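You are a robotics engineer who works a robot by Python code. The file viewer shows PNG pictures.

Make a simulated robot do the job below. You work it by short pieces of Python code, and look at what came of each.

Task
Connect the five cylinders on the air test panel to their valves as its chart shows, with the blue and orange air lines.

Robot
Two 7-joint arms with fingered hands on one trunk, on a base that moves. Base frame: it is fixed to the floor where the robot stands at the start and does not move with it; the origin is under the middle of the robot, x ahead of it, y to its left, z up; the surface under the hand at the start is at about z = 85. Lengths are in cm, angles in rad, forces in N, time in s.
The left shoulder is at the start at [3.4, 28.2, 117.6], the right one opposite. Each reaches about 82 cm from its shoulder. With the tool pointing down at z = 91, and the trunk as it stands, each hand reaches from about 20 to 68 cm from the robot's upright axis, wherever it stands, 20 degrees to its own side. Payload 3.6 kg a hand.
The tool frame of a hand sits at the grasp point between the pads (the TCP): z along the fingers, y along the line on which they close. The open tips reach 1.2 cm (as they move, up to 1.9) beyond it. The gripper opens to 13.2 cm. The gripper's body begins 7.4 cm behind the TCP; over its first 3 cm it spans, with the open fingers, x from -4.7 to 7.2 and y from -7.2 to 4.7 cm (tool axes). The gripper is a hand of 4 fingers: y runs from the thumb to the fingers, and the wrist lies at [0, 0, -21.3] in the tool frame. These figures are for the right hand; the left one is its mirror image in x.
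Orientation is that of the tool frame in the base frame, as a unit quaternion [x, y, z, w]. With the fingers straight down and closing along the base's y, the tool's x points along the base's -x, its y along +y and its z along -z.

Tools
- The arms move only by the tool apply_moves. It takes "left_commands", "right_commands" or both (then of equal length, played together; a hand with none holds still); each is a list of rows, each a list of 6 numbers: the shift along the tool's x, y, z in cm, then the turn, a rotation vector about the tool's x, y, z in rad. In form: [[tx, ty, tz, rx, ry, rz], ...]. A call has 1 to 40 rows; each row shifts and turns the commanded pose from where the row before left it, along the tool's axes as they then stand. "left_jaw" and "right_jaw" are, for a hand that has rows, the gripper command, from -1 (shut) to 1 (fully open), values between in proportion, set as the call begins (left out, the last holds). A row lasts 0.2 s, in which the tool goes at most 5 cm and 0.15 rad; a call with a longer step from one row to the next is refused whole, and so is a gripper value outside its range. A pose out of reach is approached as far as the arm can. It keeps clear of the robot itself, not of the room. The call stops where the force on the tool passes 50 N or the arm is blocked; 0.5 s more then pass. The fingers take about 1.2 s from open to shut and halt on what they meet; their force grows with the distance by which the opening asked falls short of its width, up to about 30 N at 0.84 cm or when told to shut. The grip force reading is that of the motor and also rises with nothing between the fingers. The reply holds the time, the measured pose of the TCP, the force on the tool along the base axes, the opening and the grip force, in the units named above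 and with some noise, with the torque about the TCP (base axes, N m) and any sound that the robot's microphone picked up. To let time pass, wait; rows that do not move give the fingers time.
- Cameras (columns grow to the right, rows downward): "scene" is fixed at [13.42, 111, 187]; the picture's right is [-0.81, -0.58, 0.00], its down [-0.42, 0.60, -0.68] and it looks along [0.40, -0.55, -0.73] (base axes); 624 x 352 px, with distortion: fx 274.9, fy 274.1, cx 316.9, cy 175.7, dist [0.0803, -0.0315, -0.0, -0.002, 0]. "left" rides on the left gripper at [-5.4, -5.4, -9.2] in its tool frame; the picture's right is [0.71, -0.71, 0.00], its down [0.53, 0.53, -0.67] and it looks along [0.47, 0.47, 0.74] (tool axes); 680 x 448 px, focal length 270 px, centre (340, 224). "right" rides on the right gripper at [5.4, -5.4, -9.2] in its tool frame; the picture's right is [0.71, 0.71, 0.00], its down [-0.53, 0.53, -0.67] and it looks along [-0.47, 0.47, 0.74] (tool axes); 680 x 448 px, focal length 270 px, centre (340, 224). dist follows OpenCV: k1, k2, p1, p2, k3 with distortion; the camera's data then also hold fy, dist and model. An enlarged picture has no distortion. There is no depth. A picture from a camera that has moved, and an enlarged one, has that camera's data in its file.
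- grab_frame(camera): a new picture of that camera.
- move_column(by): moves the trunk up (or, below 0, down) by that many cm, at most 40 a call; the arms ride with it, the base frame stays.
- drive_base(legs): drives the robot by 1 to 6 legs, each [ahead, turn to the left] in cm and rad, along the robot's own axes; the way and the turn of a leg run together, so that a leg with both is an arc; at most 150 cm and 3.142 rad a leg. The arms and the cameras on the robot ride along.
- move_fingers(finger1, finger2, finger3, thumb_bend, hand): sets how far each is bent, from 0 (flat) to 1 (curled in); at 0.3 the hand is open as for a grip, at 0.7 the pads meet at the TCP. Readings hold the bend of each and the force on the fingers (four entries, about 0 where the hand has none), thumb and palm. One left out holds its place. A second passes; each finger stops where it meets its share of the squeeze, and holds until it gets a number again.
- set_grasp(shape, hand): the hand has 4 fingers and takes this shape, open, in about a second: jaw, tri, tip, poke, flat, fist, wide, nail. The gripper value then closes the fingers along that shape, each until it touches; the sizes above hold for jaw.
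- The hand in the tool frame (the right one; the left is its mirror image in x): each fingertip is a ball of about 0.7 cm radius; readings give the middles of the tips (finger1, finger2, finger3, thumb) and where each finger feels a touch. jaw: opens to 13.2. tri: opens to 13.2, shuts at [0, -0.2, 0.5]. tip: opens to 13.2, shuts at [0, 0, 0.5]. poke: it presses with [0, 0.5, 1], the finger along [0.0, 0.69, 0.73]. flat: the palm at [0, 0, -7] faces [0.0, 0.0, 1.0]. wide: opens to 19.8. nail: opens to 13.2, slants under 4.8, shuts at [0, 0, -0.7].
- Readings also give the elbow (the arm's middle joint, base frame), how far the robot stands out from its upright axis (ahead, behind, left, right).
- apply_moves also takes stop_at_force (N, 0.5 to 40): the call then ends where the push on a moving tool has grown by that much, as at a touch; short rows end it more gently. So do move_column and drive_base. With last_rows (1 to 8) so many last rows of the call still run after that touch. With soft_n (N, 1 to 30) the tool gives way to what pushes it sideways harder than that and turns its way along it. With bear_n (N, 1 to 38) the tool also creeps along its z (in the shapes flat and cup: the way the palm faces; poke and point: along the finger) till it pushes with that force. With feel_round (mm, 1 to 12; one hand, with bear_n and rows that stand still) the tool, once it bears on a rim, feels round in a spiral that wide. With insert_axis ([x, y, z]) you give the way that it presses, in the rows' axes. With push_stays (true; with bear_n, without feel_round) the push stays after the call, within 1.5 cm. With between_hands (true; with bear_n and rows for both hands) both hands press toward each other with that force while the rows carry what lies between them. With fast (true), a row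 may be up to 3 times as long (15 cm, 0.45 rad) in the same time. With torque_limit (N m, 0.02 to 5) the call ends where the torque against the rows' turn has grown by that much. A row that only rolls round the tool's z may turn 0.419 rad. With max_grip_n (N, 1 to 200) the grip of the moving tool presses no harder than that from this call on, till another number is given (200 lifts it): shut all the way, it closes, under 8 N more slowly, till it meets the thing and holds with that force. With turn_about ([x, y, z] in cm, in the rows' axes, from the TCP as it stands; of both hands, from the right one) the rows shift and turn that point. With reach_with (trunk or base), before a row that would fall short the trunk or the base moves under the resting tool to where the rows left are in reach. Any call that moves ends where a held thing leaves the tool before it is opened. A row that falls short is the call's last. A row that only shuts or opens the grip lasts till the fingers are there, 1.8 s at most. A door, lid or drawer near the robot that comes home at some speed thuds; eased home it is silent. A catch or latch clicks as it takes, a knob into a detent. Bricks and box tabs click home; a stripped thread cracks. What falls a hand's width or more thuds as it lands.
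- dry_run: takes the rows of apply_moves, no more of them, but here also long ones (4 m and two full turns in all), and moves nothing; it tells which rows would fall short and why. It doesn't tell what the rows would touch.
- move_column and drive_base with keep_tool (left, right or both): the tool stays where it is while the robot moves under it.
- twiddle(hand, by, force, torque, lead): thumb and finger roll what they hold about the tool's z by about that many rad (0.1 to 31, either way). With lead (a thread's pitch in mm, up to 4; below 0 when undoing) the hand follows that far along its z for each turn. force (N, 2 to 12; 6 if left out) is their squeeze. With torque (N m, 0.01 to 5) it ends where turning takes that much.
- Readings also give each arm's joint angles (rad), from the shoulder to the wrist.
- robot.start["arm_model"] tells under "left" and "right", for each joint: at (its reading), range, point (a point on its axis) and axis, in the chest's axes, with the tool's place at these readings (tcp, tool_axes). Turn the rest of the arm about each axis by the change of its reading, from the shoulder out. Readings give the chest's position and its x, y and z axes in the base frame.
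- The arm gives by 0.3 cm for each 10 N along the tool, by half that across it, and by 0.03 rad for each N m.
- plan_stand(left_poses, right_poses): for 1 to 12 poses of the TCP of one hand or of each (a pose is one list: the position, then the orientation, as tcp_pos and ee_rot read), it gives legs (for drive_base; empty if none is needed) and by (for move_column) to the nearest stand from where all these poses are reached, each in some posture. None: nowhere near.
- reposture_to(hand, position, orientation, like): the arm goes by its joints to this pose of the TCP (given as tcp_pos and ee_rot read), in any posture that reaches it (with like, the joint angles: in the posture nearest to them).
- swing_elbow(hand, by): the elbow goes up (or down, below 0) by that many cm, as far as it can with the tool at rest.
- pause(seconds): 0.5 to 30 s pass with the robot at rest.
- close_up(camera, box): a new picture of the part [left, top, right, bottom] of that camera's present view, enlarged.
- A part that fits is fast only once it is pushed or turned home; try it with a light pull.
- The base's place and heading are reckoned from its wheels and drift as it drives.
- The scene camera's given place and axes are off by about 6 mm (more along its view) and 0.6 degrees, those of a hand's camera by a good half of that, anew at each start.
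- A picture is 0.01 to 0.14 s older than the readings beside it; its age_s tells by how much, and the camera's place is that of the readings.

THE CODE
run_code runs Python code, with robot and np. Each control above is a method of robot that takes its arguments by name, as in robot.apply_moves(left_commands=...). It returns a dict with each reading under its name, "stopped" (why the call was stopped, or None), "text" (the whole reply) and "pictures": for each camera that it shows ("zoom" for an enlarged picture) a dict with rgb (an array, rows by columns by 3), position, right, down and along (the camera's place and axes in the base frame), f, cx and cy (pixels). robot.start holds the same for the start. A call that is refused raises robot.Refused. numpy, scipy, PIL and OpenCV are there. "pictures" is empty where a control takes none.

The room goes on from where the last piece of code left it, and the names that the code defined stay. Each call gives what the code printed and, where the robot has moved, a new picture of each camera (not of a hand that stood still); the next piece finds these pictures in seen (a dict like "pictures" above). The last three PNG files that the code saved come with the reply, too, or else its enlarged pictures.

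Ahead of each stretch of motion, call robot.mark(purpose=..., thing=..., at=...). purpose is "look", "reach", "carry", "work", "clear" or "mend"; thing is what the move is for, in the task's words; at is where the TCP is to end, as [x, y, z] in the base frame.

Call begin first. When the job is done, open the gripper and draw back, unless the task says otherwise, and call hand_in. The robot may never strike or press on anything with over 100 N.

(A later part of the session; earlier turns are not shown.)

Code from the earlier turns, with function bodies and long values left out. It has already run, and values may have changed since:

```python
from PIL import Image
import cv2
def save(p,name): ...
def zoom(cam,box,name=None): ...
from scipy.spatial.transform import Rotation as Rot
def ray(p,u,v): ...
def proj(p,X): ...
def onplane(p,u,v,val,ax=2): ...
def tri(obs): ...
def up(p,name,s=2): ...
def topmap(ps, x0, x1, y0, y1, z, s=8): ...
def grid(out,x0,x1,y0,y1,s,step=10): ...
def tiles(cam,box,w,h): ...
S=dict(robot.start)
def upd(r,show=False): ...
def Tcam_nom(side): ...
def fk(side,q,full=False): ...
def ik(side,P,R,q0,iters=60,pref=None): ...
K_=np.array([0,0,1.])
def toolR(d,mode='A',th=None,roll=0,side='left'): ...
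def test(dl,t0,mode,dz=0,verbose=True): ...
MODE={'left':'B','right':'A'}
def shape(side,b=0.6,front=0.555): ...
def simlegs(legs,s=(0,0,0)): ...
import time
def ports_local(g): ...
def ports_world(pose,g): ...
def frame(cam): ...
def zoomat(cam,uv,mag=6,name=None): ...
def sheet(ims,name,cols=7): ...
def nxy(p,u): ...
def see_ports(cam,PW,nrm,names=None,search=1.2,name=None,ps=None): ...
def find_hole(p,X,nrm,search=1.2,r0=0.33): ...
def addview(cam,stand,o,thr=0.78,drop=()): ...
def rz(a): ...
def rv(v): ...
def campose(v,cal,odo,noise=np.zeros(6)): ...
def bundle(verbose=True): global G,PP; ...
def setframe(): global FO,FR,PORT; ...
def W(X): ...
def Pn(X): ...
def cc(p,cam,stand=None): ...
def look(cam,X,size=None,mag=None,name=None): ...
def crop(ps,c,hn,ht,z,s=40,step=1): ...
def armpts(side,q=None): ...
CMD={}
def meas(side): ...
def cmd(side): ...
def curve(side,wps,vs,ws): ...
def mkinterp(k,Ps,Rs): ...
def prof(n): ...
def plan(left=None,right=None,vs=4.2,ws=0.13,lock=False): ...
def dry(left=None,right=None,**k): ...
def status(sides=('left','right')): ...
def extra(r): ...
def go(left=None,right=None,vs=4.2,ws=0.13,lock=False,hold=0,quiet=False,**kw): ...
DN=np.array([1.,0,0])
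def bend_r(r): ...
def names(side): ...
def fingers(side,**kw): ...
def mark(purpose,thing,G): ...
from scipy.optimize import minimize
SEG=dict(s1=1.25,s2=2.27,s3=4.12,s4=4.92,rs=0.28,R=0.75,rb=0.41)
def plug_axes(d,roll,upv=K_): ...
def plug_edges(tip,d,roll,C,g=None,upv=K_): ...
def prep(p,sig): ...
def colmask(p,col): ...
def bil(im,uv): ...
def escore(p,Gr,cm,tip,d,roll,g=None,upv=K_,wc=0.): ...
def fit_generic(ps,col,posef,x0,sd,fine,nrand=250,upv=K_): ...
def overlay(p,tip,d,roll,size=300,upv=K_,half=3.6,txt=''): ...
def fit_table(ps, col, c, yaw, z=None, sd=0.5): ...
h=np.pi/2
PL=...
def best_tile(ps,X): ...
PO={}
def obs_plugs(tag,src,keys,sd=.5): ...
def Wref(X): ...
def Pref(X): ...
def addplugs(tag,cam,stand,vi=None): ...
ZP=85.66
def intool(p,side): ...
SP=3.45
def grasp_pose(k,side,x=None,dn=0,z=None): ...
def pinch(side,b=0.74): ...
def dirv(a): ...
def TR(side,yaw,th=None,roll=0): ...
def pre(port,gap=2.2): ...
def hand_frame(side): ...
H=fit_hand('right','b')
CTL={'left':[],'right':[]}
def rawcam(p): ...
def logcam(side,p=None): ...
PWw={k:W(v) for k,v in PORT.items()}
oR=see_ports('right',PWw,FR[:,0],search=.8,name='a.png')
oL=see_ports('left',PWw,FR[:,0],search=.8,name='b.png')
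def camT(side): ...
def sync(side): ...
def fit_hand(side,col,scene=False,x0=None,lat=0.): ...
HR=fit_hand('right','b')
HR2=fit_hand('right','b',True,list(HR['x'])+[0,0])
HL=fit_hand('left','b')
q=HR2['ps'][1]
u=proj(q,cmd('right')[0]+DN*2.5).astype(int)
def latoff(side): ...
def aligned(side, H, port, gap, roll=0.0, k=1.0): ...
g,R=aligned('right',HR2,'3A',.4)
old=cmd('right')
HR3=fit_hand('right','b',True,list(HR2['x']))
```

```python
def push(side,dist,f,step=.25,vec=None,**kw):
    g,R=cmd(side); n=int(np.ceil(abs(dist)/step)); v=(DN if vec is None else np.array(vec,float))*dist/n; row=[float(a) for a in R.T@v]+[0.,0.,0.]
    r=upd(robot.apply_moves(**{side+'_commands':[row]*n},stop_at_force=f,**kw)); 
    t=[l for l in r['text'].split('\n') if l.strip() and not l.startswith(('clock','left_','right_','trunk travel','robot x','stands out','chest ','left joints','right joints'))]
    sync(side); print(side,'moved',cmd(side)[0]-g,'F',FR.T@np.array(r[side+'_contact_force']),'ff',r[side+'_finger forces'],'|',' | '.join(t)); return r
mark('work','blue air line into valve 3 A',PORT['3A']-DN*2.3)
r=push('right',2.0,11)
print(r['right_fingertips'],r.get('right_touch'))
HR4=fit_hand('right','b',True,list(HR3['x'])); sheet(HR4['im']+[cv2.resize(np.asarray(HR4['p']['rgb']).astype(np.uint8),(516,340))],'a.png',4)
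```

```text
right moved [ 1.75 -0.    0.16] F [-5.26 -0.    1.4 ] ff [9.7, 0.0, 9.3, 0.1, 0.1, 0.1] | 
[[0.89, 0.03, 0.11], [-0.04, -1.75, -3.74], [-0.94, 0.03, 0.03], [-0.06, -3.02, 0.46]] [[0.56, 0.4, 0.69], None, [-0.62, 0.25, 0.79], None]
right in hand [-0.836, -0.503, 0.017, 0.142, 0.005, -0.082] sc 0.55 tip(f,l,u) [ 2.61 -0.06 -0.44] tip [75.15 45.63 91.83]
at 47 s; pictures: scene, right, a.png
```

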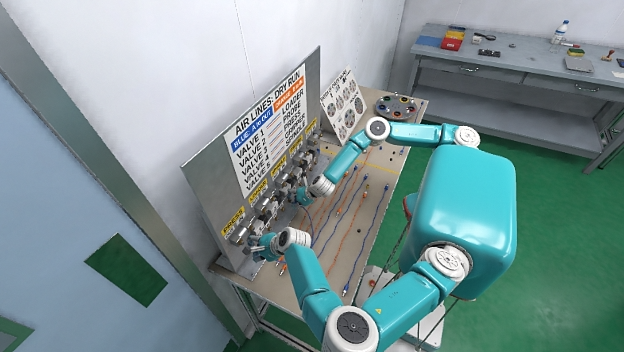

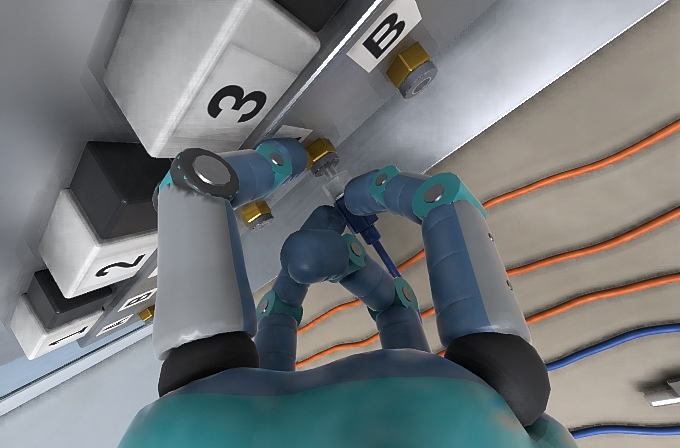

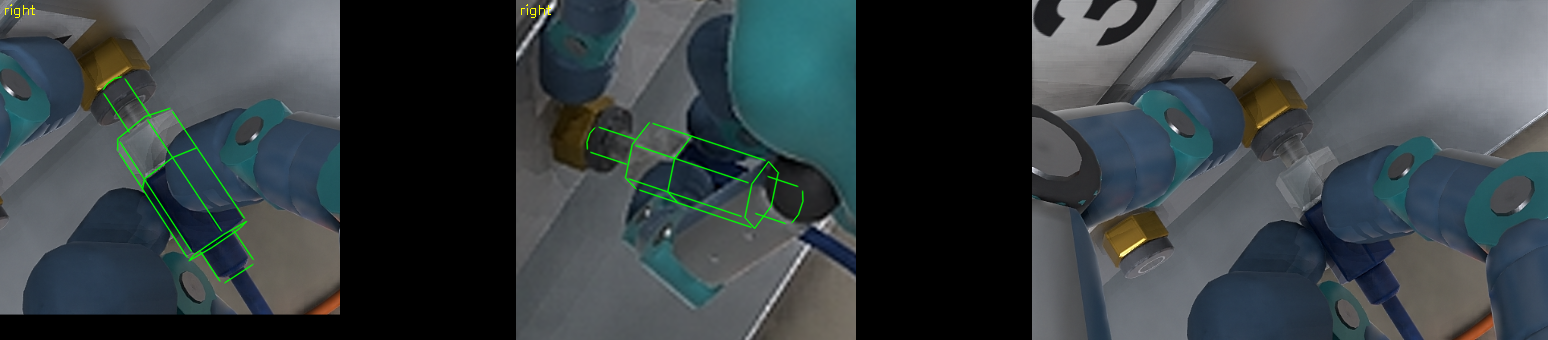

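```python
mark('work','blue air line into valve 3 A (new grip behind the plug body)',PORT['3A']-DN*4.1)
g,R=cmd('right')
go(None,[(g+[-.12,0,-.05],None)],vs=.5,quiet=True)
fingers('right',finger1=bend_r(1.8),finger3=bend_r(1.8))
def fit_port(side,col,port,scene=True,show=True):
    X=PORT[port]; ps=[]
    if side: ps.append(look(side,X-DN*2,7.5))
    if scene: ps.append(look('scene',X-DN*2,mag=6))
    def posef(x):  # depth, pitch, yaw, roll
        d=np.array([np.cos(x[1])*np.cos(x[2]),np.cos(x[1])*np.sin(x[2]),np.sin(x[1])]); return X+DN*.2+d*(x[0]-.2),d,x[3]
    x,sc=fit_generic(ps,col,posef,[.8,0,0,0],[.3,.06,.04,.3],[.06,.03,.02,.12],nrand=400)
    print(port,'depth %.2f pitch %.3f yaw %.3f roll %.2f'%tuple(x),'sc %.2f'%sc)
    return dict(x=x,sc=sc,pose=posef(x),im=[overlay(q,*posef(x),size=340,txt=port) for q in ps],ps=ps)
F1=fit_port('right','b','3A'); sheet(F1['im'],'a.png',4)
```

```text
>> right joints allow a turn about the tool's z of: [5.236, -1.396]
right [0.64, 1.0, 0.63, 0.55] [[1.89, -0.07, 0.36], [-0.04, -1.75, -3.74], [-1.94, -0.04, 0.23], [-0.06, -3.02, 0.46]] [0.0, 0.1, 0.0, 0.0, 0.3, 0.1] F [ 0.04 -0.41  0.8 ] None
3A depth 0.63 pitch 0.021 yaw -0.032 roll 0.15 sc 0.70
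at 49 s; pictures: scene, a.png
```

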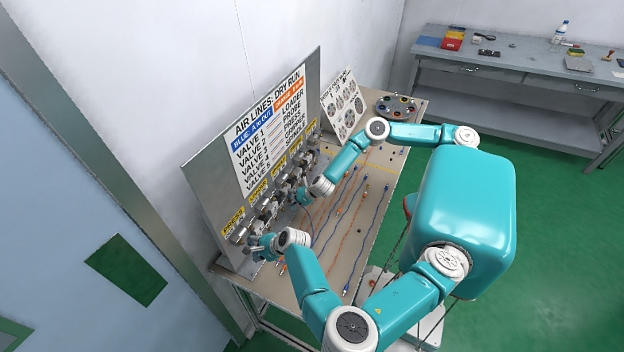

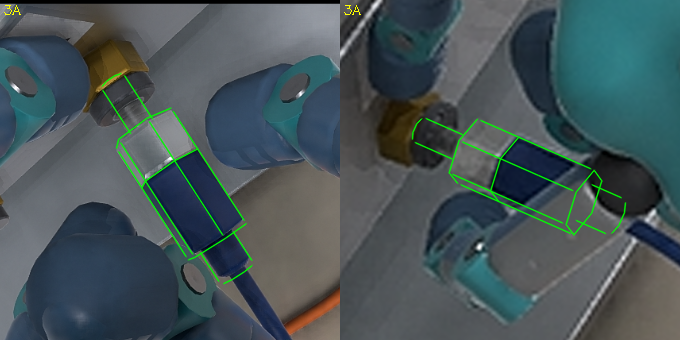

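```python
g,R=cmd('right'); gb=PORT['3A']+[.63-4.12-.9+.33,0,-.28]
go(None,[(gb,R)],vs=1.0)
r=pinch('right',0.85); sync('right'); print(cmd('right')[0])
p1=look('right',PORT['3A']-DN*3,8)
mark('work','blue air line into valve 3 A',gb+DN*.8)
r=push('right',1.3,20,step=.2); print(r['right_fingertips'],r.get('right_touch'))
F1=fit_port('right','b','3A'); sheet([cv2.resize(np.asarray(p1['rgb']).astype(np.uint8),(516,340))]+F1['im'],'a.png',4)
```

```text
>> right joints allow a turn about the tool's z of: [5.061, -1.571]
right G [70.53 45.68 91.54] err [ 0.09  0.04 -0.2 ] rot [-0.002, -0.004, -0.001] F [ 0.33 -0.46  0.3 ] q [1.773, 0.147, -1.824, 1.243, 1.152, -1.04, -1.431] ff [0.1, 0.0, 0.1, 0.0, 0.0, 0.0] bend [0.63, 1.0, 0.63, 0.55]
right [0.71, 1.0, 0.71, 0.55] [[0.85, -0.02, 0.14], [-0.04, -1.75, -3.74], [-0.79, 0.01, 0.01], [-0.06, -3.02, 0.46]] [9.4, 0.1, 9.7, 0.0, 0.0, 0.0] F [ 1.32  0.71 -0.7 ] None
  touch [[0.38, -0.08, 0.14], None, [-0.37, -0.13, 0.15], None] width 1.72 force 9.4
[70.75 45.6  91.57]
right moved [ 0.76  0.14 -0.06] F [-9.94 -1.51  0.8 ] ff [17.3, 0.0, 12.2, 0.0, 0.0, 0.1] | heard: snap
[[0.86, 0.01, -0.05], [-0.04, -1.75, -3.74], [-0.79, 0.01, 0.01], [-0.06, -3.02, 0.46]] [[0.53, -0.26, 0.41], None, [-0.42, -0.15, 0.23], None]
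3A depth 1.39 pitch 0.061 yaw 0.025 roll 0.02 sc 0.63
at 53 s; pictures: scene, right, a.png
```

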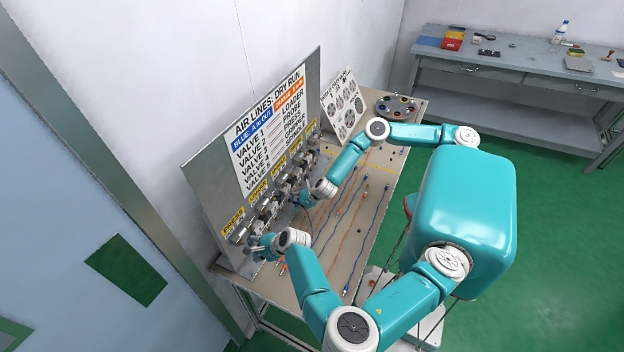

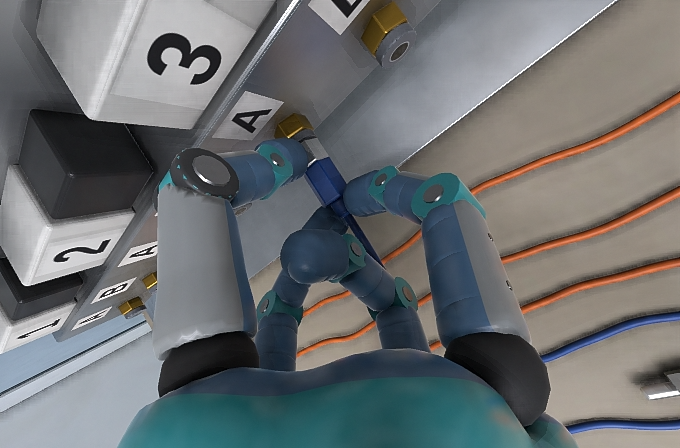

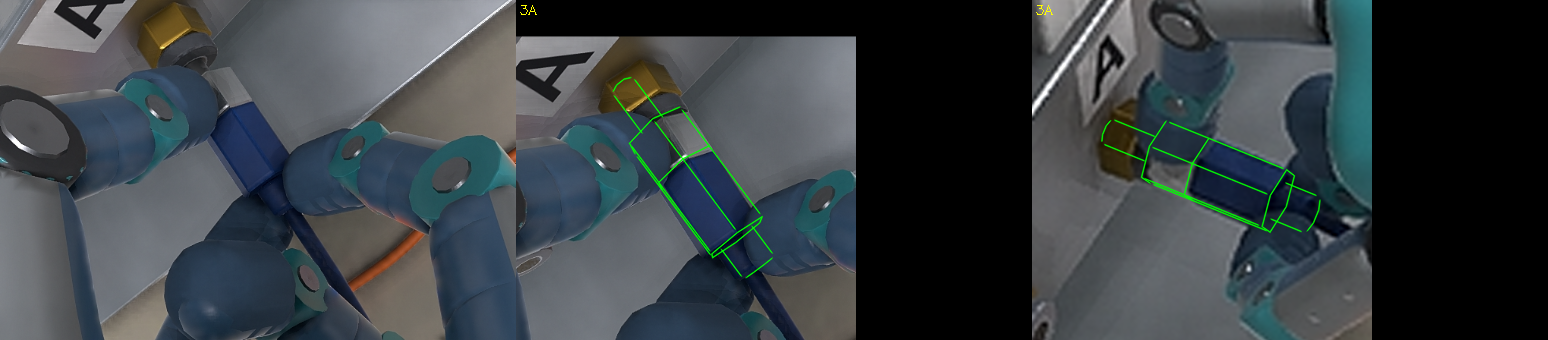

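```python
def shift(side,v,n=1,hold=0,**kw):
    g,R=cmd(side); row=[float(a) for a in R.T@np.array(v,float)/n]+[0.,0.,0.]
    r=upd(robot.apply_moves(**{side+'_commands':[row]*n+[[0.]*6]*hold},**kw))
    t=[l for l in r['text'].split('\n') if l.strip() and not l.startswith(('clock','left_','right_','trunk travel','robot x','stands out','chest ','left joints','right joints'))]
    if r['stopped']: sync(side)
    else: P,Rw=CMD[side]; CMD[side]=(P+FR@np.array(v,float),Rw)
    F=FR.T@np.array(r.get(side+'_mean force') or r[side+'_contact_force'])
    print(side,'shift',np.array(v),'F',F,'ff',r[side+'_finger forces'],'|',' | '.join(t)); return r,F
def actual(side):
    old=CMD[side]; sync(side); a=cmd(side); CMD[side]=old; return a
P,Rw=CMD['right']; CMD['right']=(P+FR@np.array([.54,-.14,.06]),Rw)
mark('work','blue air line in valve 3 A (light pull)',gb)
r,F=shift('right',[-.9,0,0],n=2,hold=2); print(actual('right')[0],cmd('right')[0])
F1=fit_port('right','b','3A'); sheet(F1['im'],'a.png',4)
```

```text
right shift [-0.9  0.   0. ] F [ 3.09  0.21 -0.27] ff [8.5, 0.1, 8.1, 0.0, 0.0, 0.0] | 
[71.25 45.71 91.65] [71.16 45.61 91.58]
3A depth 1.20 pitch -0.034 yaw 0.011 roll 0.15 sc 0.67
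at 54 s; pictures: scene, a.png
```

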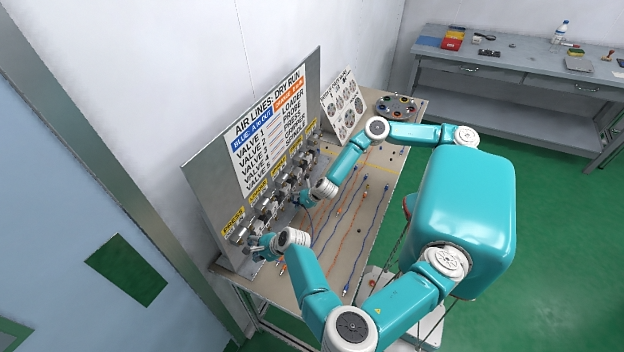

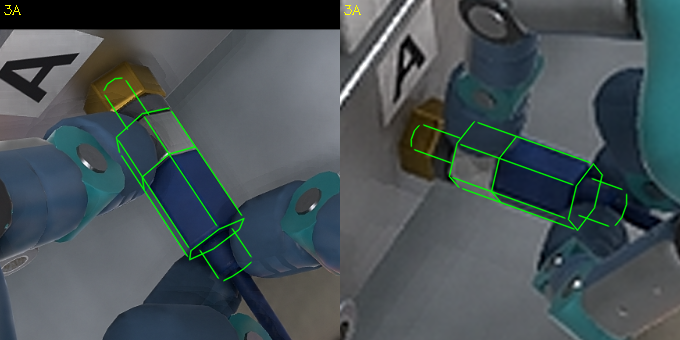

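```python
mark('clear','blue air line in valve 3 A',gb)
fingers('right',finger1=bend_r(1.9),finger3=bend_r(1.9))
sync('left'); print(S['left_fingertips'],S['left_finger forces'],latoff('left'))
HL=fit_hand('left','b',x0=list(HL['x']),lat=latoff('left'))
g,F=hand_frame('left'); p=HL['p']
def posef(x):
    d=F@np.array([np.cos(x[2])*np.cos(x[4]),np.cos(x[2])*np.sin(x[4]),np.sin(x[2])]); return g+F@np.array([x[0],0,x[1]])+SP*d,d,x[3]
x,sc=fit_generic([p],'b',posef,list(HL['x'])+[0],[.1,.1,.05,.2,.03],[.06,.06,.04,.12,.02],upv=F[:,2]); print(x,sc,F.T@(posef(x)[0]-g))
sheet(HL['im']+[overlay(p,*posef(x),size=340,upv=F[:,2]),overlay(p,g+F[:,0]*3.4+F[:,1]*20,F[:,0],0,size=340)*0+cv2.resize(np.asarray(p['rgb']).astype(np.uint8)[50:390,170:510],(340,340))],'a.png',4)
```

```text
right [0.62, 1.0, 0.62, 0.55] [[2.07, 0.0, 0.51], [-0.04, -1.75, -3.74], [-2.05, -0.06, 0.52], [-0.06, -3.02, 0.46]] [0.1, 0.0, 0.1, 0.0, 0.0, 0.0] F [ 0.03  0.2  -0.3 ] None
[[-0.93, 0.04, 0.16], [0.08, -1.74, -3.96], [0.95, -0.03, 0.05], [-0.04, -3.11, 0.55]] [8.2, 0.0, 8.3, 0.0, 0.0, 0.0] -0.009999999999999953
left in hand [-0.181, -0.289, 0.149, 0.101] sc 0.70 tip(f,l,u) [ 3.23 -0.01  0.22] tip [ 71.84  75.89 105.08]
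[-0.22 -0.32  0.16  0.11 -0.03] 0.7809971479935666 [ 3.18 -0.1   0.22]
at 55 s; pictures: scene, right, a.png
```

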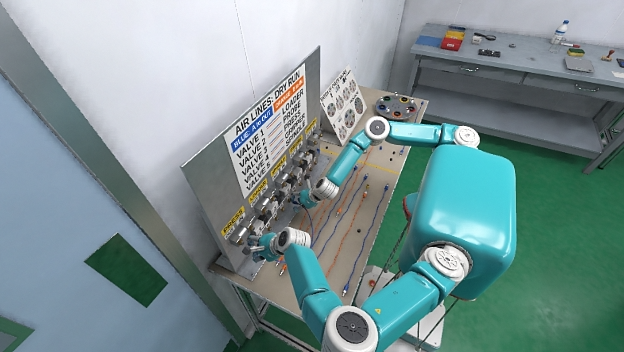

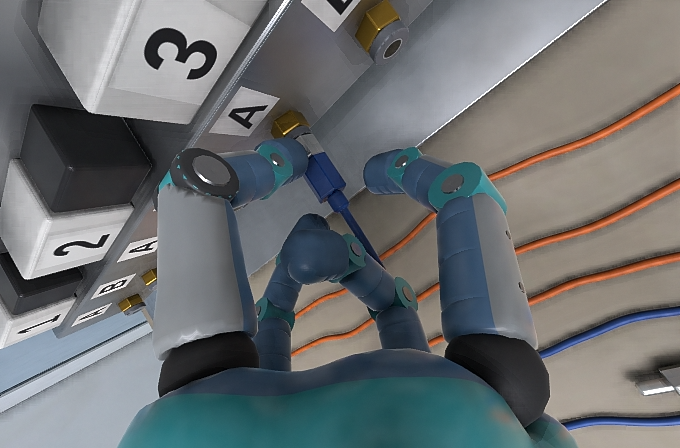

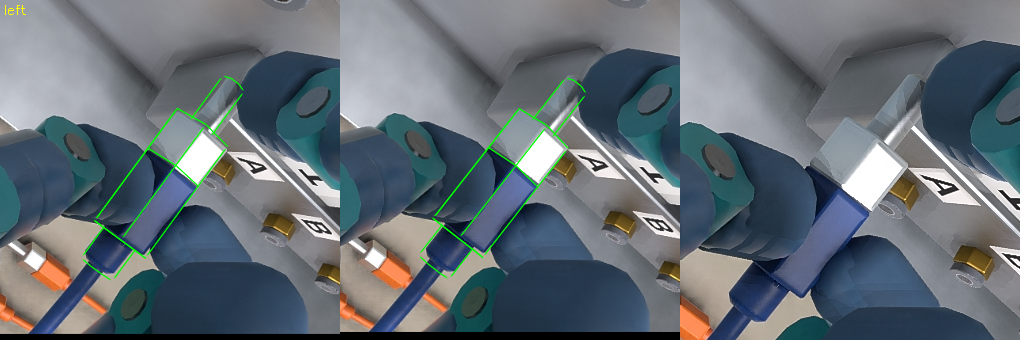

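```python
def fit_hand(side,col,scene=False,x0=None,lat=None,quiet=False):
    g,F=hand_frame(side); p=look(side,g+F[:,0]*1.3,7.5); ps=[p]
    lat=latoff(side) if lat is None else lat
    if scene: ps.append(look('scene',g+F[:,0]*2,mag=6))
    def posef(x):  # forward, up, pitch, roll, yaw, (lateral)
        la=x[5] if scene else lat
        d=F@np.array([np.cos(x[2])*np.cos(x[4]),np.cos(x[2])*np.sin(x[4]),np.sin(x[2])]); return g+F@np.array([x[0],la,x[1]])+SP*d,d,x[3]
    n=6 if scene else 5; x0=([-.15,-.3,.05,0,0,lat] if x0 is None else list(x0)+[lat])[:n]
    x,sc=fit_generic(ps,col,posef,x0,[.25,.2,.08,.3,.02,.05][:n],[.06,.06,.04,.12,.02,.04][:n],nrand=400,upv=F[:,2])
    x2,sc2=fit_generic(ps,col,posef,x,[.06,.08,.03,.12,.015,.04][:n],[.03,.04,.025,.08,.015,.03][:n],nrand=100,upv=F[:,2])
    if sc2>sc: x,sc=x2,sc2
    tip,d,ro=posef(x)
    if not quiet: print(side,'in hand',np.round(x,3).tolist(),'sc %.2f'%sc,'tip(f,l,u)',F.T@(tip-g),'tip',tip,'d',d)
    return dict(x=x,sc=sc,tip=F.T@(tip-g),d=F.T@d,im=[overlay(q,tip,d,ro,size=340,upv=F[:,2],txt=side) for q in ps],p=p,ps=ps)
HL=fit_hand('left','b',x0=x)
g,R=aligned('left',HL,'PsO',.45)
sync('right'); gr,Rr=cmd('right')
wr=[(gr+[-2.5,0,4.5],Rr),([65,32,99],TR('right',-.85)),([66.5,16,91.5],TR('right',-h))]
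mark('carry','blue air line to PRESS OUT',g)
r=go([(g,R)],wr); logcam('left'); logcam('right')
old=cmd('left'); sync('left'); print('track err',cmd('left')[0]-old[0])
HL=fit_hand('left','b',x0=HL['x']); print(PORT['PsO'])
o=see_ports('left',{k:W(v) for k,v in PORT.items()},FR[:,0],names=['PsO'],search=.5,name='b.png')
sheet(HL['im']+[cv2.resize(np.asarray(look('scene',PORT['PsO']-DN*2,mag=6)['rgb']).astype(np.uint8),(606,340))],'a.png',4)
```

```text
left in hand [-0.239, -0.309, 0.163, 0.002, -0.039] sc 0.79 tip(f,l,u) [ 3.16 -0.14  0.25] tip [ 71.77  75.76 105.11] d [ 0.99 -0.04  0.16]
  >> left joints allow a turn about the tool's z of: [3.84, -2.094] | right joints allow a turn about the tool's z of: [3.491, -2.443]
left G [ 70.87  75.7  104.69] err [-0.02 -0.13 -0.11] rot [0.003, 0.002, 0.0] F [-0.24 -0.27  0.4 ] q [1.777, 1.36, -1.775, 1.796, -1.726, 0.918, 0.932] ff [8.3, 0.0, 8.2, 0.1, 0.0, 0.1] bend [0.71, 1.0, 0.7, 0.55]
right G [66.44 16.14 91.47] err [-0.06  0.14 -0.03] rot [0.001, -0.002, -0.001] F [-0.01  0.61 -0.2 ] q [1.686, 0.442, -1.932, 1.218, 1.578, -1.66, -0.501] ff [0.1, 0.0, 0.1, 0.0, 0.0, 0.1] bend [0.62, 1.0, 0.62, 0.55]
track err [ 0.08 -0.14  0.01]
left in hand [-0.188, -0.329, 0.175, 0.006, -0.054] sc 0.81 tip(f,l,u) [ 3.2  -0.19  0.27] tip [ 74.18  75.61 104.55] d [ 1.   -0.02  0.01]
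[ 74.51  75.8  104.53]
at 59 s; pictures: scene, right, left, b.png, a.png
```

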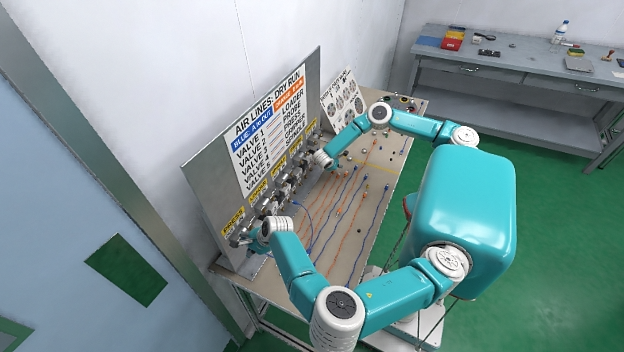

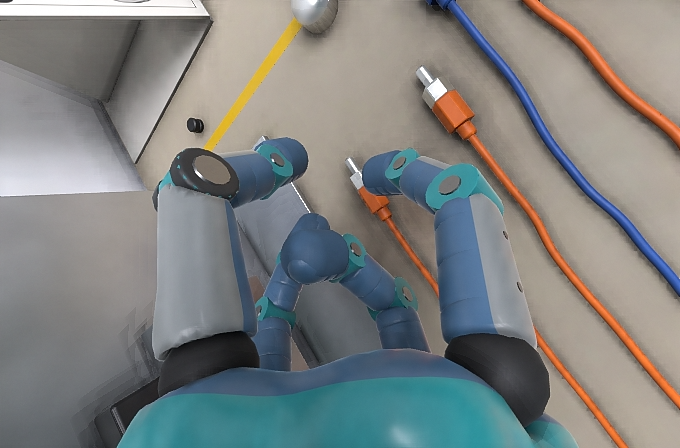

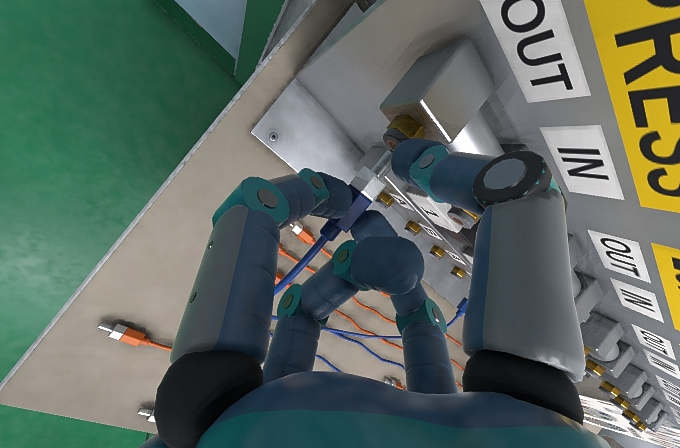

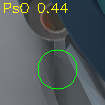

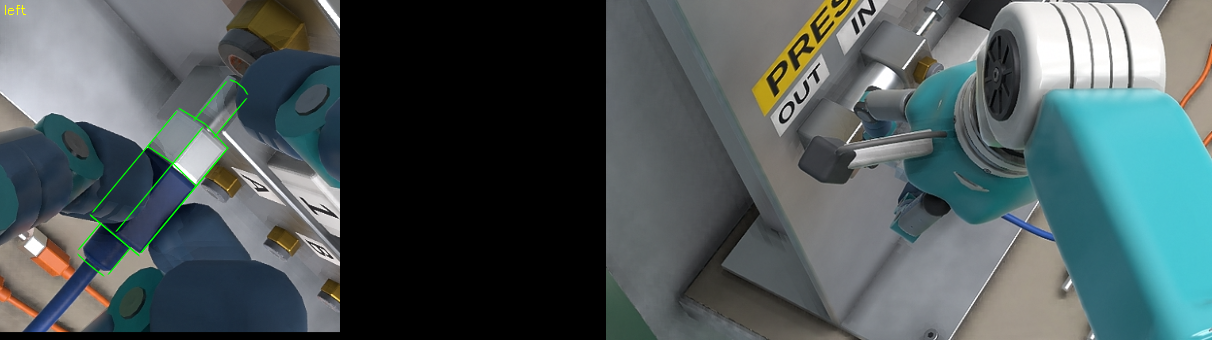

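```python
def lines(r): return ' | '.join(l for l in r['text'].split('\n') if l.strip() and not l.startswith(('clock','left_','right_','trunk travel','robot x','stands out','chest ','left joints','right joints')))
def rowsv(side,vs_):
    R=cmd(side)[1]; return [[float(a) for a in R.T@np.array(v,float)]+[0.,0.,0.] for v in vs_]
def dov(side,vs_,**kw):
    g0=actual(side)[0]; r=upd(robot.apply_moves(**{side+'_commands':rowsv(side,vs_)},**kw))
    if r['stopped']: sync(side)
    else: P,Rw=CMD[side]; CMD[side]=(P+FR@np.sum(vs_,0),Rw)
    F=FR.T@np.array(r.get(side+'_mean force') or r[side+'_contact_force']); a=actual(side)[0]
    print(side,'moved',a-g0,'F',F,'ff',r[side+'_finger forces'],'|',lines(r)[:150]); return r,F,a-g0
def enter(side,H,port,f=4.):
    g,F=hand_frame(side); tip=g+F@H['tip']; e=PORT[port]-tip; adv=e[0]+.63+.2; n=int(np.ceil(adv/.25))
    v=[np.array([0,e[1],e[2]])] if np.hypot(e[1],e[2])>.04 else []
    r,Fo,mv=dov(side,v+[DN*adv/n]*n,stop_at_force=f); print('  tip depth by travel %.2f'%(mv[0]-e[0])); return r,Fo,mv[0]-e[0]
mark('work','blue air line into PRESS OUT',PORT['PsO']-DN*2.6)
r,Fo,dep=enter('left',HL,'PsO')
F1=fit_port('left','b','PsO',scene=False); sheet(F1['im']+[cv2.resize(np.asarray(F1['ps'][0]['rgb']).astype(np.uint8),(516,340))],'a.png',4)
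```

```text
left moved [ 0.32  0.16 -0.02] F [-0.05 -1.   -0.2 ] ff [8.9, 0.0, 8.9, 0.0, 0.1, 0.1] | stopped in row 5 (left hand): the force on the tool changed by as much as was asked; the commanded pose now lies on the row's line, as far along as th
  tip depth by travel -0.00
PsO depth -0.10 pitch 0.143 yaw 0.046 roll -0.07 sc 0.75
at 60 s; pictures: scene, left, a.png
```

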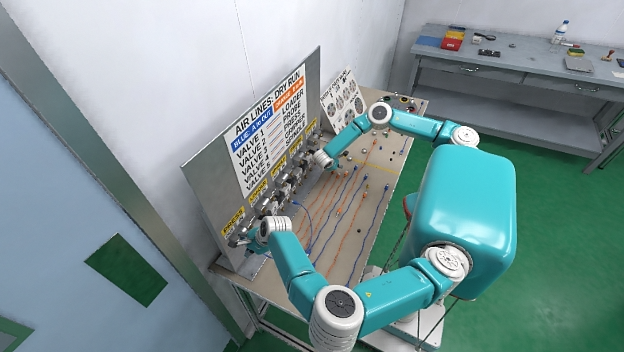

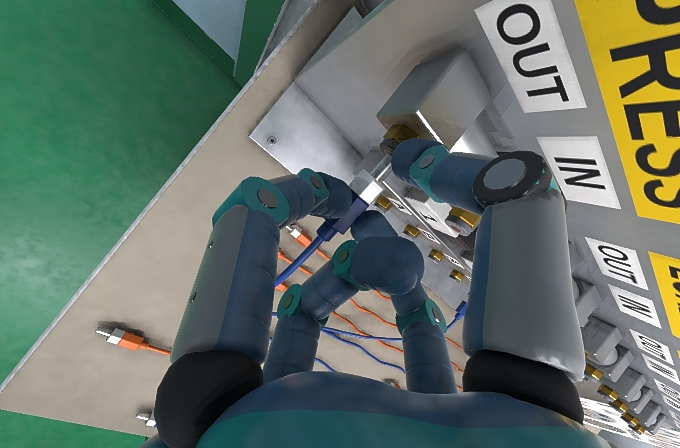

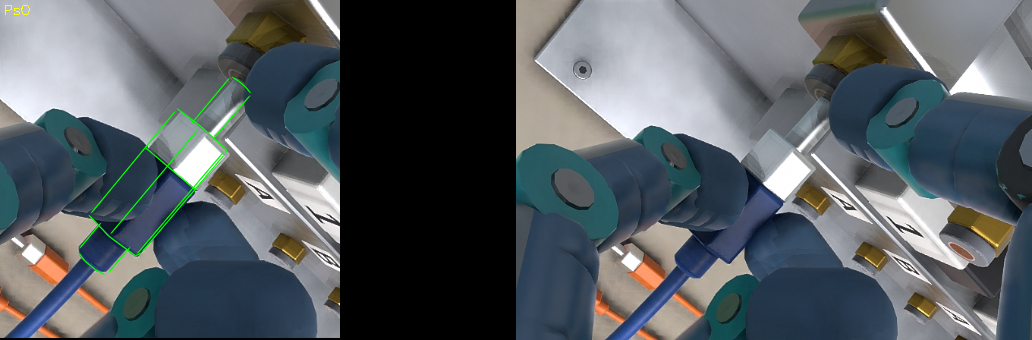

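```python
HL=fit_hand('left','b',x0=HL['x'])
g,F=hand_frame('left'); tip=g+F@HL['tip']; p=look('left',PORT['PsO']-DN*.5,mag=6)
im=np.asarray(p['rgb']).astype(np.uint8).copy(); im0=im.copy()
def circ(im,p,c,r,col):
    a=np.linspace(0,2*np.pi,40); u=proj(p,c+r*np.stack([0*a,np.cos(a),np.sin(a)],1)); cv2.polylines(im,[(u*16).astype(np.int32)],True,col,1,cv2.LINE_AA,4)
for r_ in(.33,.73): circ(im,p,PORT['PsO'],r_,(255,0,0))
circ(im,p,tip,.28,(0,255,0))
u=proj(p,tip)
for n_ in(74.3,74.4,74.5): print(n_,onplane(p,*u,n_,0)-PORT['PsO'])
print(p['position']-PORT['PsO'],S['left_fingertips'],S.get('left_touch'))
sheet([cv2.convertScaleAbs(im0,alpha=1.4),im],'a.png',2)
```

```text
left in hand [-0.307, -0.523, 0.169, 0.132, -0.081] sc 0.76 tip(f,l,u) [ 3.08 -0.29  0.06] tip [ 74.35  75.67 104.35] d [ 1.   -0.04  0.01]
74.3 [-0.21 -0.06 -0.04]
74.4 [-0.11 -0.2  -0.32]
74.5 [-0.01 -0.35 -0.6 ]
[-4.15  5.64 10.88] [[-0.93, 0.04, 0.16], [0.08, -1.74, -3.96], [0.95, -0.03, 0.05], [-0.04, -3.11, 0.55]] [[-0.77, 0.17, 0.8], None, [0.77, 0.3, 0.85], None]
at 60 s; pictures: a.png
```

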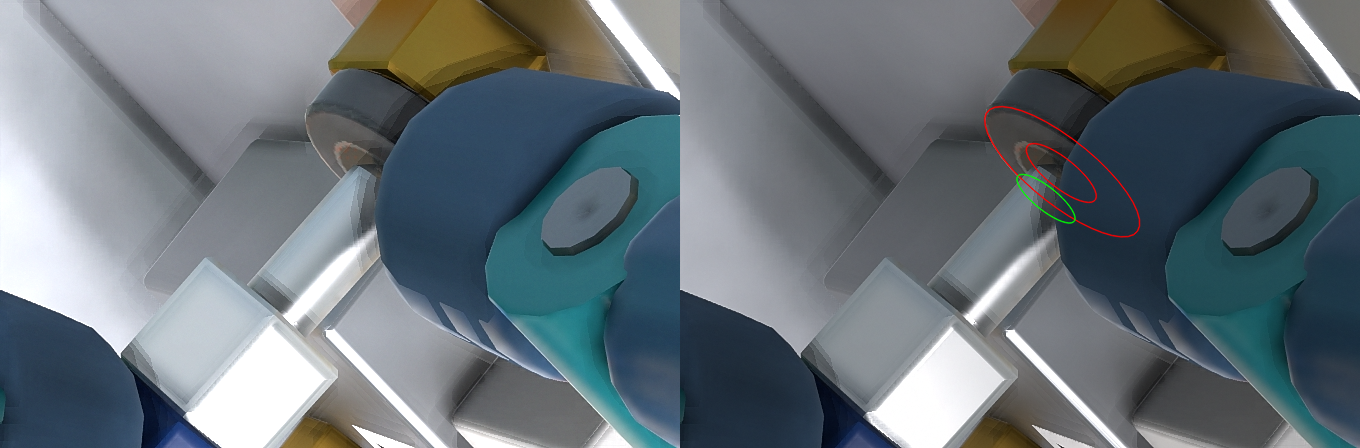

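```python
old=cmd('left')[0]; sync('left'); print(cmd('left')[0],old)
HL=fit_hand('left','b',x0=HL['x'])
g,F=hand_frame('left'); tip=g+F@HL['tip']; p=look('left',PORT['PsO']-DN*1.9,mag=4.5); print(p['age_s'])
im=np.asarray(p['rgb']).astype(np.uint8).copy(); im0=im.copy()
for r_ in(.33,.73): circ(im,p,PORT['PsO'],r_,(255,0,0))
A,B,_=plug_edges(tip,F@HL['d'],HL['x'][3],p['position'],upv=F[:,2])
for a,b in zip(proj(p,A),proj(p,B)): cv2.line(im,tuple((a*16).astype(int).tolist()),tuple((b*16).astype(int).tolist()),(0,255,0),1,cv2.LINE_AA,4)
sheet([cv2.convertScaleAbs(im0,alpha=1.4),im],'a.png',2)
```

```text
[ 71.29  75.85 104.79] [ 71.29  75.85 104.79]
left in hand [-0.312, -0.515, 0.171, 0.128, -0.08] sc 0.77 tip(f,l,u) [ 3.08 -0.28  0.07] tip [ 74.35  75.68 104.36] d [ 1.   -0.04  0.01]
0.025
at 60 s; pictures: a.png
```

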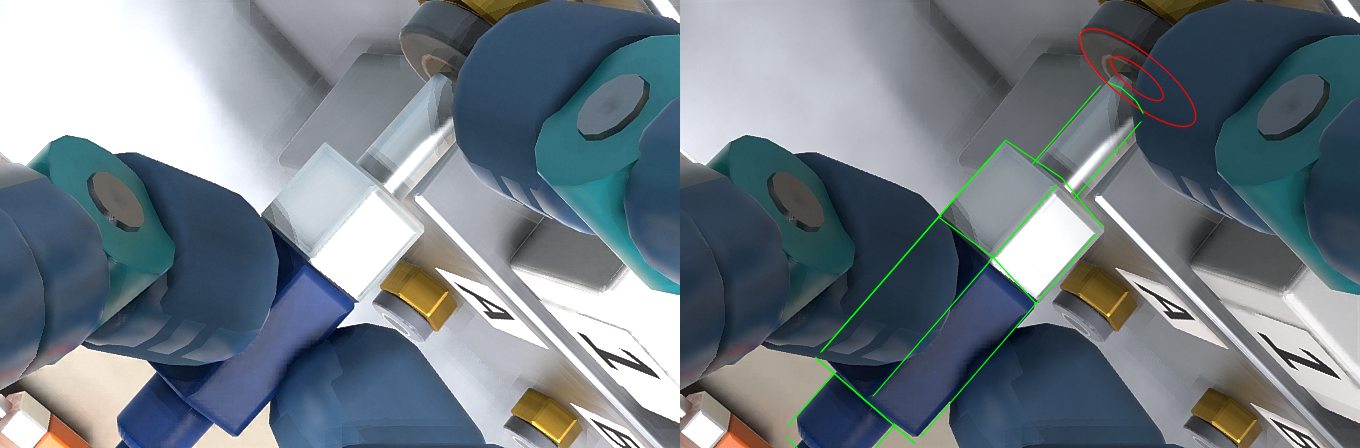

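```python
pa=look('right',np.array([63.7,16.9,ZP]),7); xa,sca,_=fit_table([pa],'o',(63.73,16.73),-h); print(xa,sca)
DATA=[(pa,'o',xa)]+[(PO[t][k][0],PL[k][0],PO[t][k][2]) for t,k in(('r2','R1'),('r2','R4'),('r2','R5'),('l2','L4'),('l2','L5'),('l1','L8'))]
D2=[]
for p,c,x in DATA:
    raw=dict(p); raw['position']=p['raw']['pos']; raw['right'],raw['down'],raw['along']=p['raw']['R'].T; q=cc(raw,p['cam'],1)
    u=proj(p,np.r_[x[:2],85.35 if p is not pa else ZP]); X=onplane(q,*u,ZP); D2.append([q,prep(q,max(1,.015*q['f']/((X-q['position'])@q['along']))),np.array([X[0],X[1],x[2]])])
keys=['s0','s1','s3','s4','rs','R','rb']; v=np.array([0,1.25,4.12,4.92,.28,.75,.41])
def sc_(D,v,x):
    g=dict(zip(keys,v)); s0=g['s0']; g['s2']=2.27
    for k in('s1','s2','s3','s4'): g[k]-=s0
    d=np.array([np.cos(x[2]),np.sin(x[2]),0]); return escore(D[0],D[1],None,np.r_[x[:2],ZP]+g['s2']*d,d,0.,g)
for it in range(3):
    for D in D2: D[2]=minimize(lambda x:-sc_(D,v,x),D[2],method='Nelder-Mead',options=dict(initial_simplex=np.r_[[D[2]],D[2]+np.diag([.03,.03,.01])],maxfev=80)).x
    for i in range(7):
        c=v[i]+np.linspace(-.15,.15,31)*(1 if i<4 else .5); s=[]
        for a in c: w=v.copy(); w[i]=a; s.append(np.mean([sc_(D,w,D[2]) for D in D2]))
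        v[i]=c[int(np.argmax(s))]
    print(np.round(v,3).tolist(),max(s))
SEG0=dict(SEG); s0=v[0]; SEG.update(s1=v[1]-s0,s2=2.27-s0,s3=v[2]-s0,s4=v[3]-s0,rs=v[4],R=v[5],rb=v[6]); print(SEG)
ims=[]
for D in D2[:1]+D2[4:6]:
    x=D[2]; d=np.array([np.cos(x[2]),np.sin(x[2]),0]); ims.append(overlay(D[0],np.r_[x[:2],ZP]+SEG['s2']*d,d,0,size=450,half=3))
sheet(ims,'a.png',3)
```

```text
[64.29 16.67 -1.55] 0.32153401119445435
[0.01, 1.31, 4.11, 4.84, 0.295, 0.75, 0.405] 0.8467907338580595
[0.04, 1.31, 4.09, 4.85, 0.3, 0.75, 0.4] 0.9177432778448259
[0.04, 1.31, 4.08, 4.87, 0.3, 0.75, 0.4] 0.9340829065537076
{'s1': np.float64(1.27), 's2': np.float64(2.23), 's3': np.float64(4.040000000000001), 's4': np.float64(4.829999999999999), 'rs': np.float64(0.30000000000000004), 'R': np.float64(0.75), 'rb': np.float64(0.39999999999999997)}
at 60 s; pictures: a.png
```

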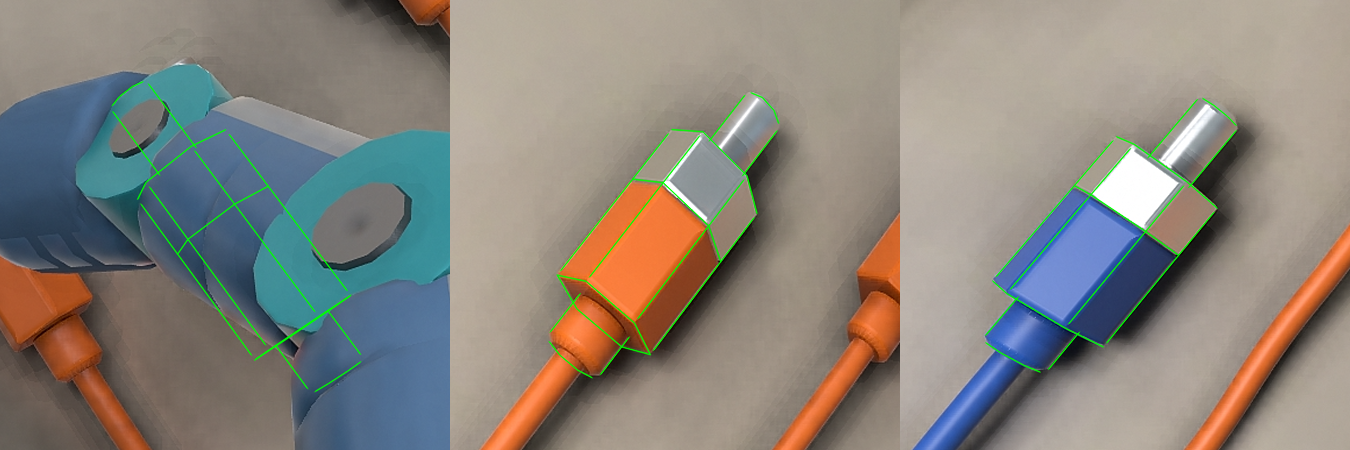

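```python
SEG.update(s1=1.27,s2=2.25,s3=4.05,s4=4.84,rs=.3,R=.75,rb=.4)
g,F=hand_frame('left'); p=look('left',g+F[:,0]*1.3,6.5)
res=[]
for la in(-.2,-.1,0,.1,.2):
    def posef(x):
        d=F@np.array([np.cos(x[2])*np.cos(x[4]),np.cos(x[2])*np.sin(x[4]),np.sin(x[2])]); return g+F@np.array([x[0],la,x[1]])+SP*d,d,x[3]
    x,sc=fit_generic([p],'b',posef,[-.25+la*-.5,-.45+2*la,.15,.05,-.05],[.1,.1,.06,.15,.04],[.04,.05,.03,.1,.02],upv=F[:,2]); tip,d,ro=posef(x)
    print(la,np.round(x,3).tolist(),'%.3f'%sc,tip-PORT['PsO'],d); res.append((sc,overlay(p,tip,d,ro,size=450,half=3,upv=F[:,2],txt=str(la))))
sheet([r_[1] for r_ in res[1:4]],'a.png',3)
```

```text
-0.2 [-0.279, -0.848, 0.183, 0.02, -0.089] 0.834 [-0.18 -0.35 -0.46] [ 1.   -0.05  0.02]
-0.1 [-0.253, -0.592, 0.307, 0.002, -0.023] 0.865 [-0.14 -0.02  0.21] [0.99 0.01 0.14]
0 [-0.351, -0.451, 0.184, 0.008, -0.092] 0.854 [-0.19 -0.16 -0.05] [ 1.   -0.05  0.02]
0.1 [-0.389, -0.265, 0.181, 0.019, -0.092] 0.839 [-0.2  -0.06  0.12] [ 1.   -0.05  0.02]
0.2 [-0.448, -0.096, 0.18, 0.019, -0.095] 0.796 [-0.23  0.03  0.3 ] [ 1.   -0.06  0.02]
at 60 s; pictures: a.png
```

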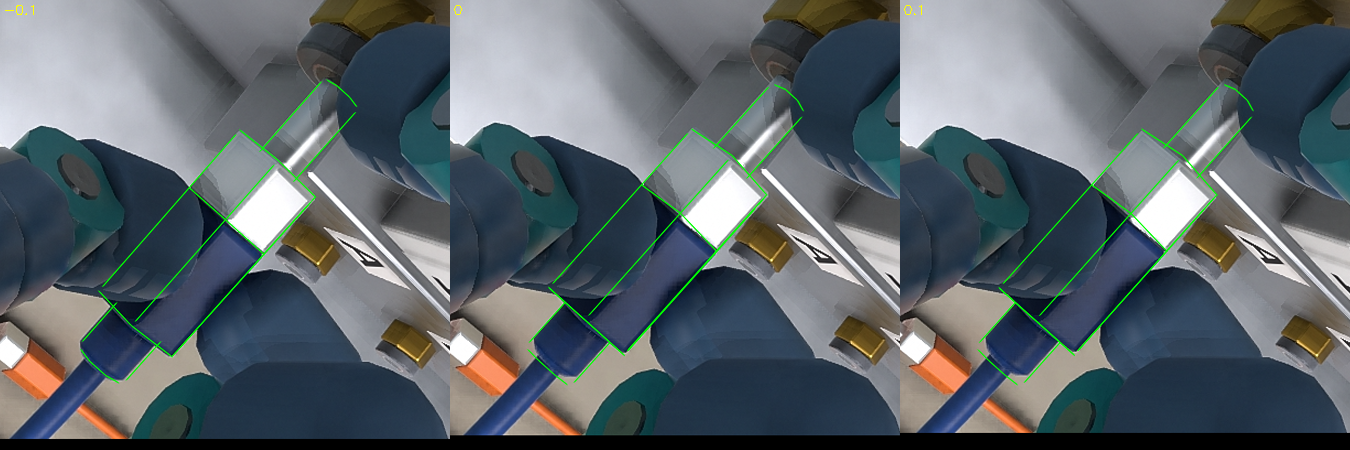

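```python
def refine(ps,col,tip,d,roll,upv,prior=None,starts=((0,0),),sig=(.035,.016)):
    # parameters along and across the first camera's line of sight
    C=ps[0]['position']; c0=tip-2.4*d; w=(c0-C)/np.linalg.norm(c0-C); b=np.cross(w,d); b/=np.linalg.norm(b); a=np.cross(b,w)
    def posef(x):
        dd=rv(w*x[3])@rv(b*x[4])@d; return c0+x[0]*a+x[1]*b+x[2]*w+2.4*dd,dd,roll+x[5]
    pxs=[p['f']/((tip-p['position'])@p['along']) for p in ps]; wts=[1.]+[.7]*(len(ps)-1)
    def mk(sg):
        Gs=[prep(p,max(.9,sg*k)) for p,k in zip(ps,pxs)]
        def f(x):
            P=posef(x); return -sum(wt*escore(p,Gr,None,*P,upv=upv) for p,Gr,wt in zip(ps,Gs,wts))+(prior(*P) if prior else 0)
        return f
    def nm(f,x,st,it): return minimize(f,x,method='Nelder-Mead',options=dict(initial_simplex=np.r_[[x],x+np.diag(st)],maxfev=it,xatol=1e-3,fatol=1e-5))
    st=np.array([.05,.03,.15,.012,.05,.08]); f=mk(sig[0])
    c=sorted([nm(f,np.array([0,0,s[1],0,s[0],0.]),st,220) for s in starts],key=lambda r:r.fun)[:2]
    f=mk(sig[1]); r=min([nm(f,k.x,st*.6,250) for k in c],key=lambda r:r.fun); r=nm(f,r.x,-st*.4,200)
    P=posef(r.x); return P,-r.fun+(prior(*P) if prior else 0)
LAT0={'left':0.,'right':0.}
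def fit_hand(side,col,scene=False,x0=None,quiet=False,wp=1.):
    g,F=hand_frame(side); p=look(side,g+F[:,0]*1.0,6.8); ps=[p]; lat=latoff(side)+LAT0[side]
    def posef(x):
        d=F@np.array([np.cos(x[2]),0,np.sin(x[2])]); return g+F@np.array([x[0],lat,x[1]])+SP*d,d,x[3]
    x,sc=fit_generic(ps,col,posef,[-.15,-.3,.08,0] if x0 is None else x0[:4],[.25,.2,.1,.3],[.06,.06,.04,.12],nrand=400,upv=F[:,2])
    if scene: ps.append(look('scene',g+F[:,0]*2,mag=6))
    def loc(tip,d):
        dl=F.T@d; t=F.T@(tip-g); return t,dl,t[1]-dl[1]/dl[0]*t[0]
    def prior(tip,d,ro):
        t,dl,la=loc(tip,d); return wp*.004*(((la-lat)/.07)**2+(dl[1]/.03)**2)
    (tip,d,ro),sc=refine(ps,col,*posef(x),F[:,2],prior,starts=((0,0),(.1,0),(-.1,0)))
    t,dl,la=loc(tip,d); c=t-SP*dl; x=np.array([c[0],c[2],np.arcsin(dl[2]),ro,dl[1],la])
    if not quiet: print(side,'in hand',np.round(x,3).tolist(),'lat exp %.2f sc %.2f'%(lat,sc),'tip(f,l,u)',t,'tip',tip,'d',d)
    return dict(x=x,sc=sc,tip=t,d=dl,im=[overlay(q,tip,d,ro,size=340,half=3.2,upv=F[:,2],txt=side) for q in ps],p=p,ps=ps)
t=time.time(); HL=fit_hand('left','b',x0=[-.3,-.45,.25,0]); H0=fit_hand('left','b',x0=[-.3,-.45,.25,0],wp=0); print(time.time()-t,PORT['PsO'])
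sheet(HL['im']+H0['im'],'a.png')
```

```text
left in hand [-0.239, -0.532, 0.389, -0.014, 0.019, -0.065] lat exp -0.01 sc 0.85 tip(f,l,u) [ 2.95 -0.    0.78] tip [ 74.33  75.95 105.07] d [0.97 0.05 0.22]
left in hand [-0.252, -0.484, 0.388, -0.014, 0.022, -0.038] lat exp -0.01 sc 0.88 tip(f,l,u) [2.94 0.03 0.82] tip [ 74.32  75.99 105.12] d [0.97 0.06 0.22]
9.846349239349365 [ 74.51  75.8  104.53]
at 60 s; pictures: a.png
```

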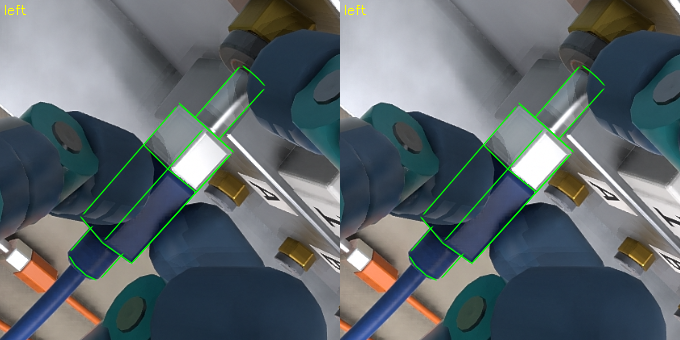

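```python
def testfit(p,col,tip,d,roll,name):
    (t2,d2,r2),sc=refine([p],col,tip,d,roll,K_,None,starts=((0,0),(.12,0),(-.12,0)))
    print(name,'dtip',t2-tip,'dd',np.round(d2-d,3).tolist(),'sc %.2f'%sc)
for D,nm_ in zip(D2[1:],('R1','R4','R5','L4','L5','L8')):
    x=D[2]; d=dirv(x[2]); testfit(D[0],'b',np.r_[x[:2],ZP]+2.25*d,d,0,nm_)
testfit(HR3['p'],'b',np.array([74.,45.64,92.01]),DN,0,'held right (stereo)')
testfit(H['p'],'b',np.array([68.76,3.45,85.66]),dirv(-1.6),0,'held right on table')
g,F=hand_frame('left'); p=HL['p']; out=[]
for pit in(.1,.15,.2,.25,.3,.35,.4,.45):
    d=F@np.array([np.cos(pit),0,np.sin(pit)]); tip=g+F@np.array([-.25,0,-.5])+SP*d
    def prior(t,dd,r): return ((np.arcsin((F.T@dd)[2])-pit)/.05)**2
    (t2,d2,r2),sc=refine([p],'b',tip,d,0,F[:,2],prior,starts=((0,0),(0,.3),(0,-.3)),sig=(.06,.016)); print(pit,'%.3f'%sc,F.T@(t2-g),F.T@d2,t2-PORT['PsO'])
    out.append(overlay(p,t2,d2,r2,size=450,half=3,upv=F[:,2],txt=str(pit)))
sheet([out[2],out[4],out[6]],'a.png',3)
```

```text
R1 dtip [ 0.04 -0.02 -0.1 ] dd [-0.007, 0.0, 0.019] sc 1.03
R4 dtip [-0.    0.02 -0.06] dd [0.0, 0.0, -0.005] sc 1.07
R5 dtip [-0.01  0.02 -0.02] dd [0.002, 0.0, 0.011] sc 1.07
L4 dtip [ 0.  0. -0.] dd [0.001, -0.0, 0.017] sc 1.03
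L5 dtip [0.07 0.02 0.33] dd [0.02, -0.004, 0.09] sc 1.03
L8 dtip [-0.   -0.03 -0.04] dd [-0.005, -0.0, -0.022] sc 1.08
held right (stereo) dtip [-0.02 -0.01  0.08] dd [-0.001, -0.014, 0.034] sc 0.84
held right on table dtip [0.07 0.13 0.02] dd [0.04, 0.0, 0.031] sc 0.66
0.1 0.594 [ 3.07 -0.16 -0.12] [ 0.99 -0.07  0.1 ] [-0.2  -0.   -0.36]
0.15 0.625 [ 3.02 -0.04  0.11] [ 0.99 -0.04  0.15] [-0.22  0.12 -0.12]
0.2 0.568 [ 3.11 -0.07  0.04] [ 0.98 -0.01  0.2 ] [-0.14  0.09 -0.21]
0.25 0.806 [ 3.   -0.19  0.4 ] [ 0.97 -0.06  0.25] [-0.18 -0.04  0.17]
0.3 0.846 [ 2.99 -0.12  0.54] [ 0.95 -0.03  0.3 ] [-0.17  0.04  0.31]
0.35 0.835 [ 2.98 -0.08  0.63] [ 0.94 -0.    0.34] [-0.17  0.08  0.39]
0.4 0.831 [ 3.01 -0.06  0.66] [0.92 0.02 0.39] [-0.14  0.1   0.42]
0.45 0.776 [ 3.13 -0.23  0.34] [0.9  0.04 0.43] [-0.06 -0.07  0.09]
at 60 s; pictures: a.png
```

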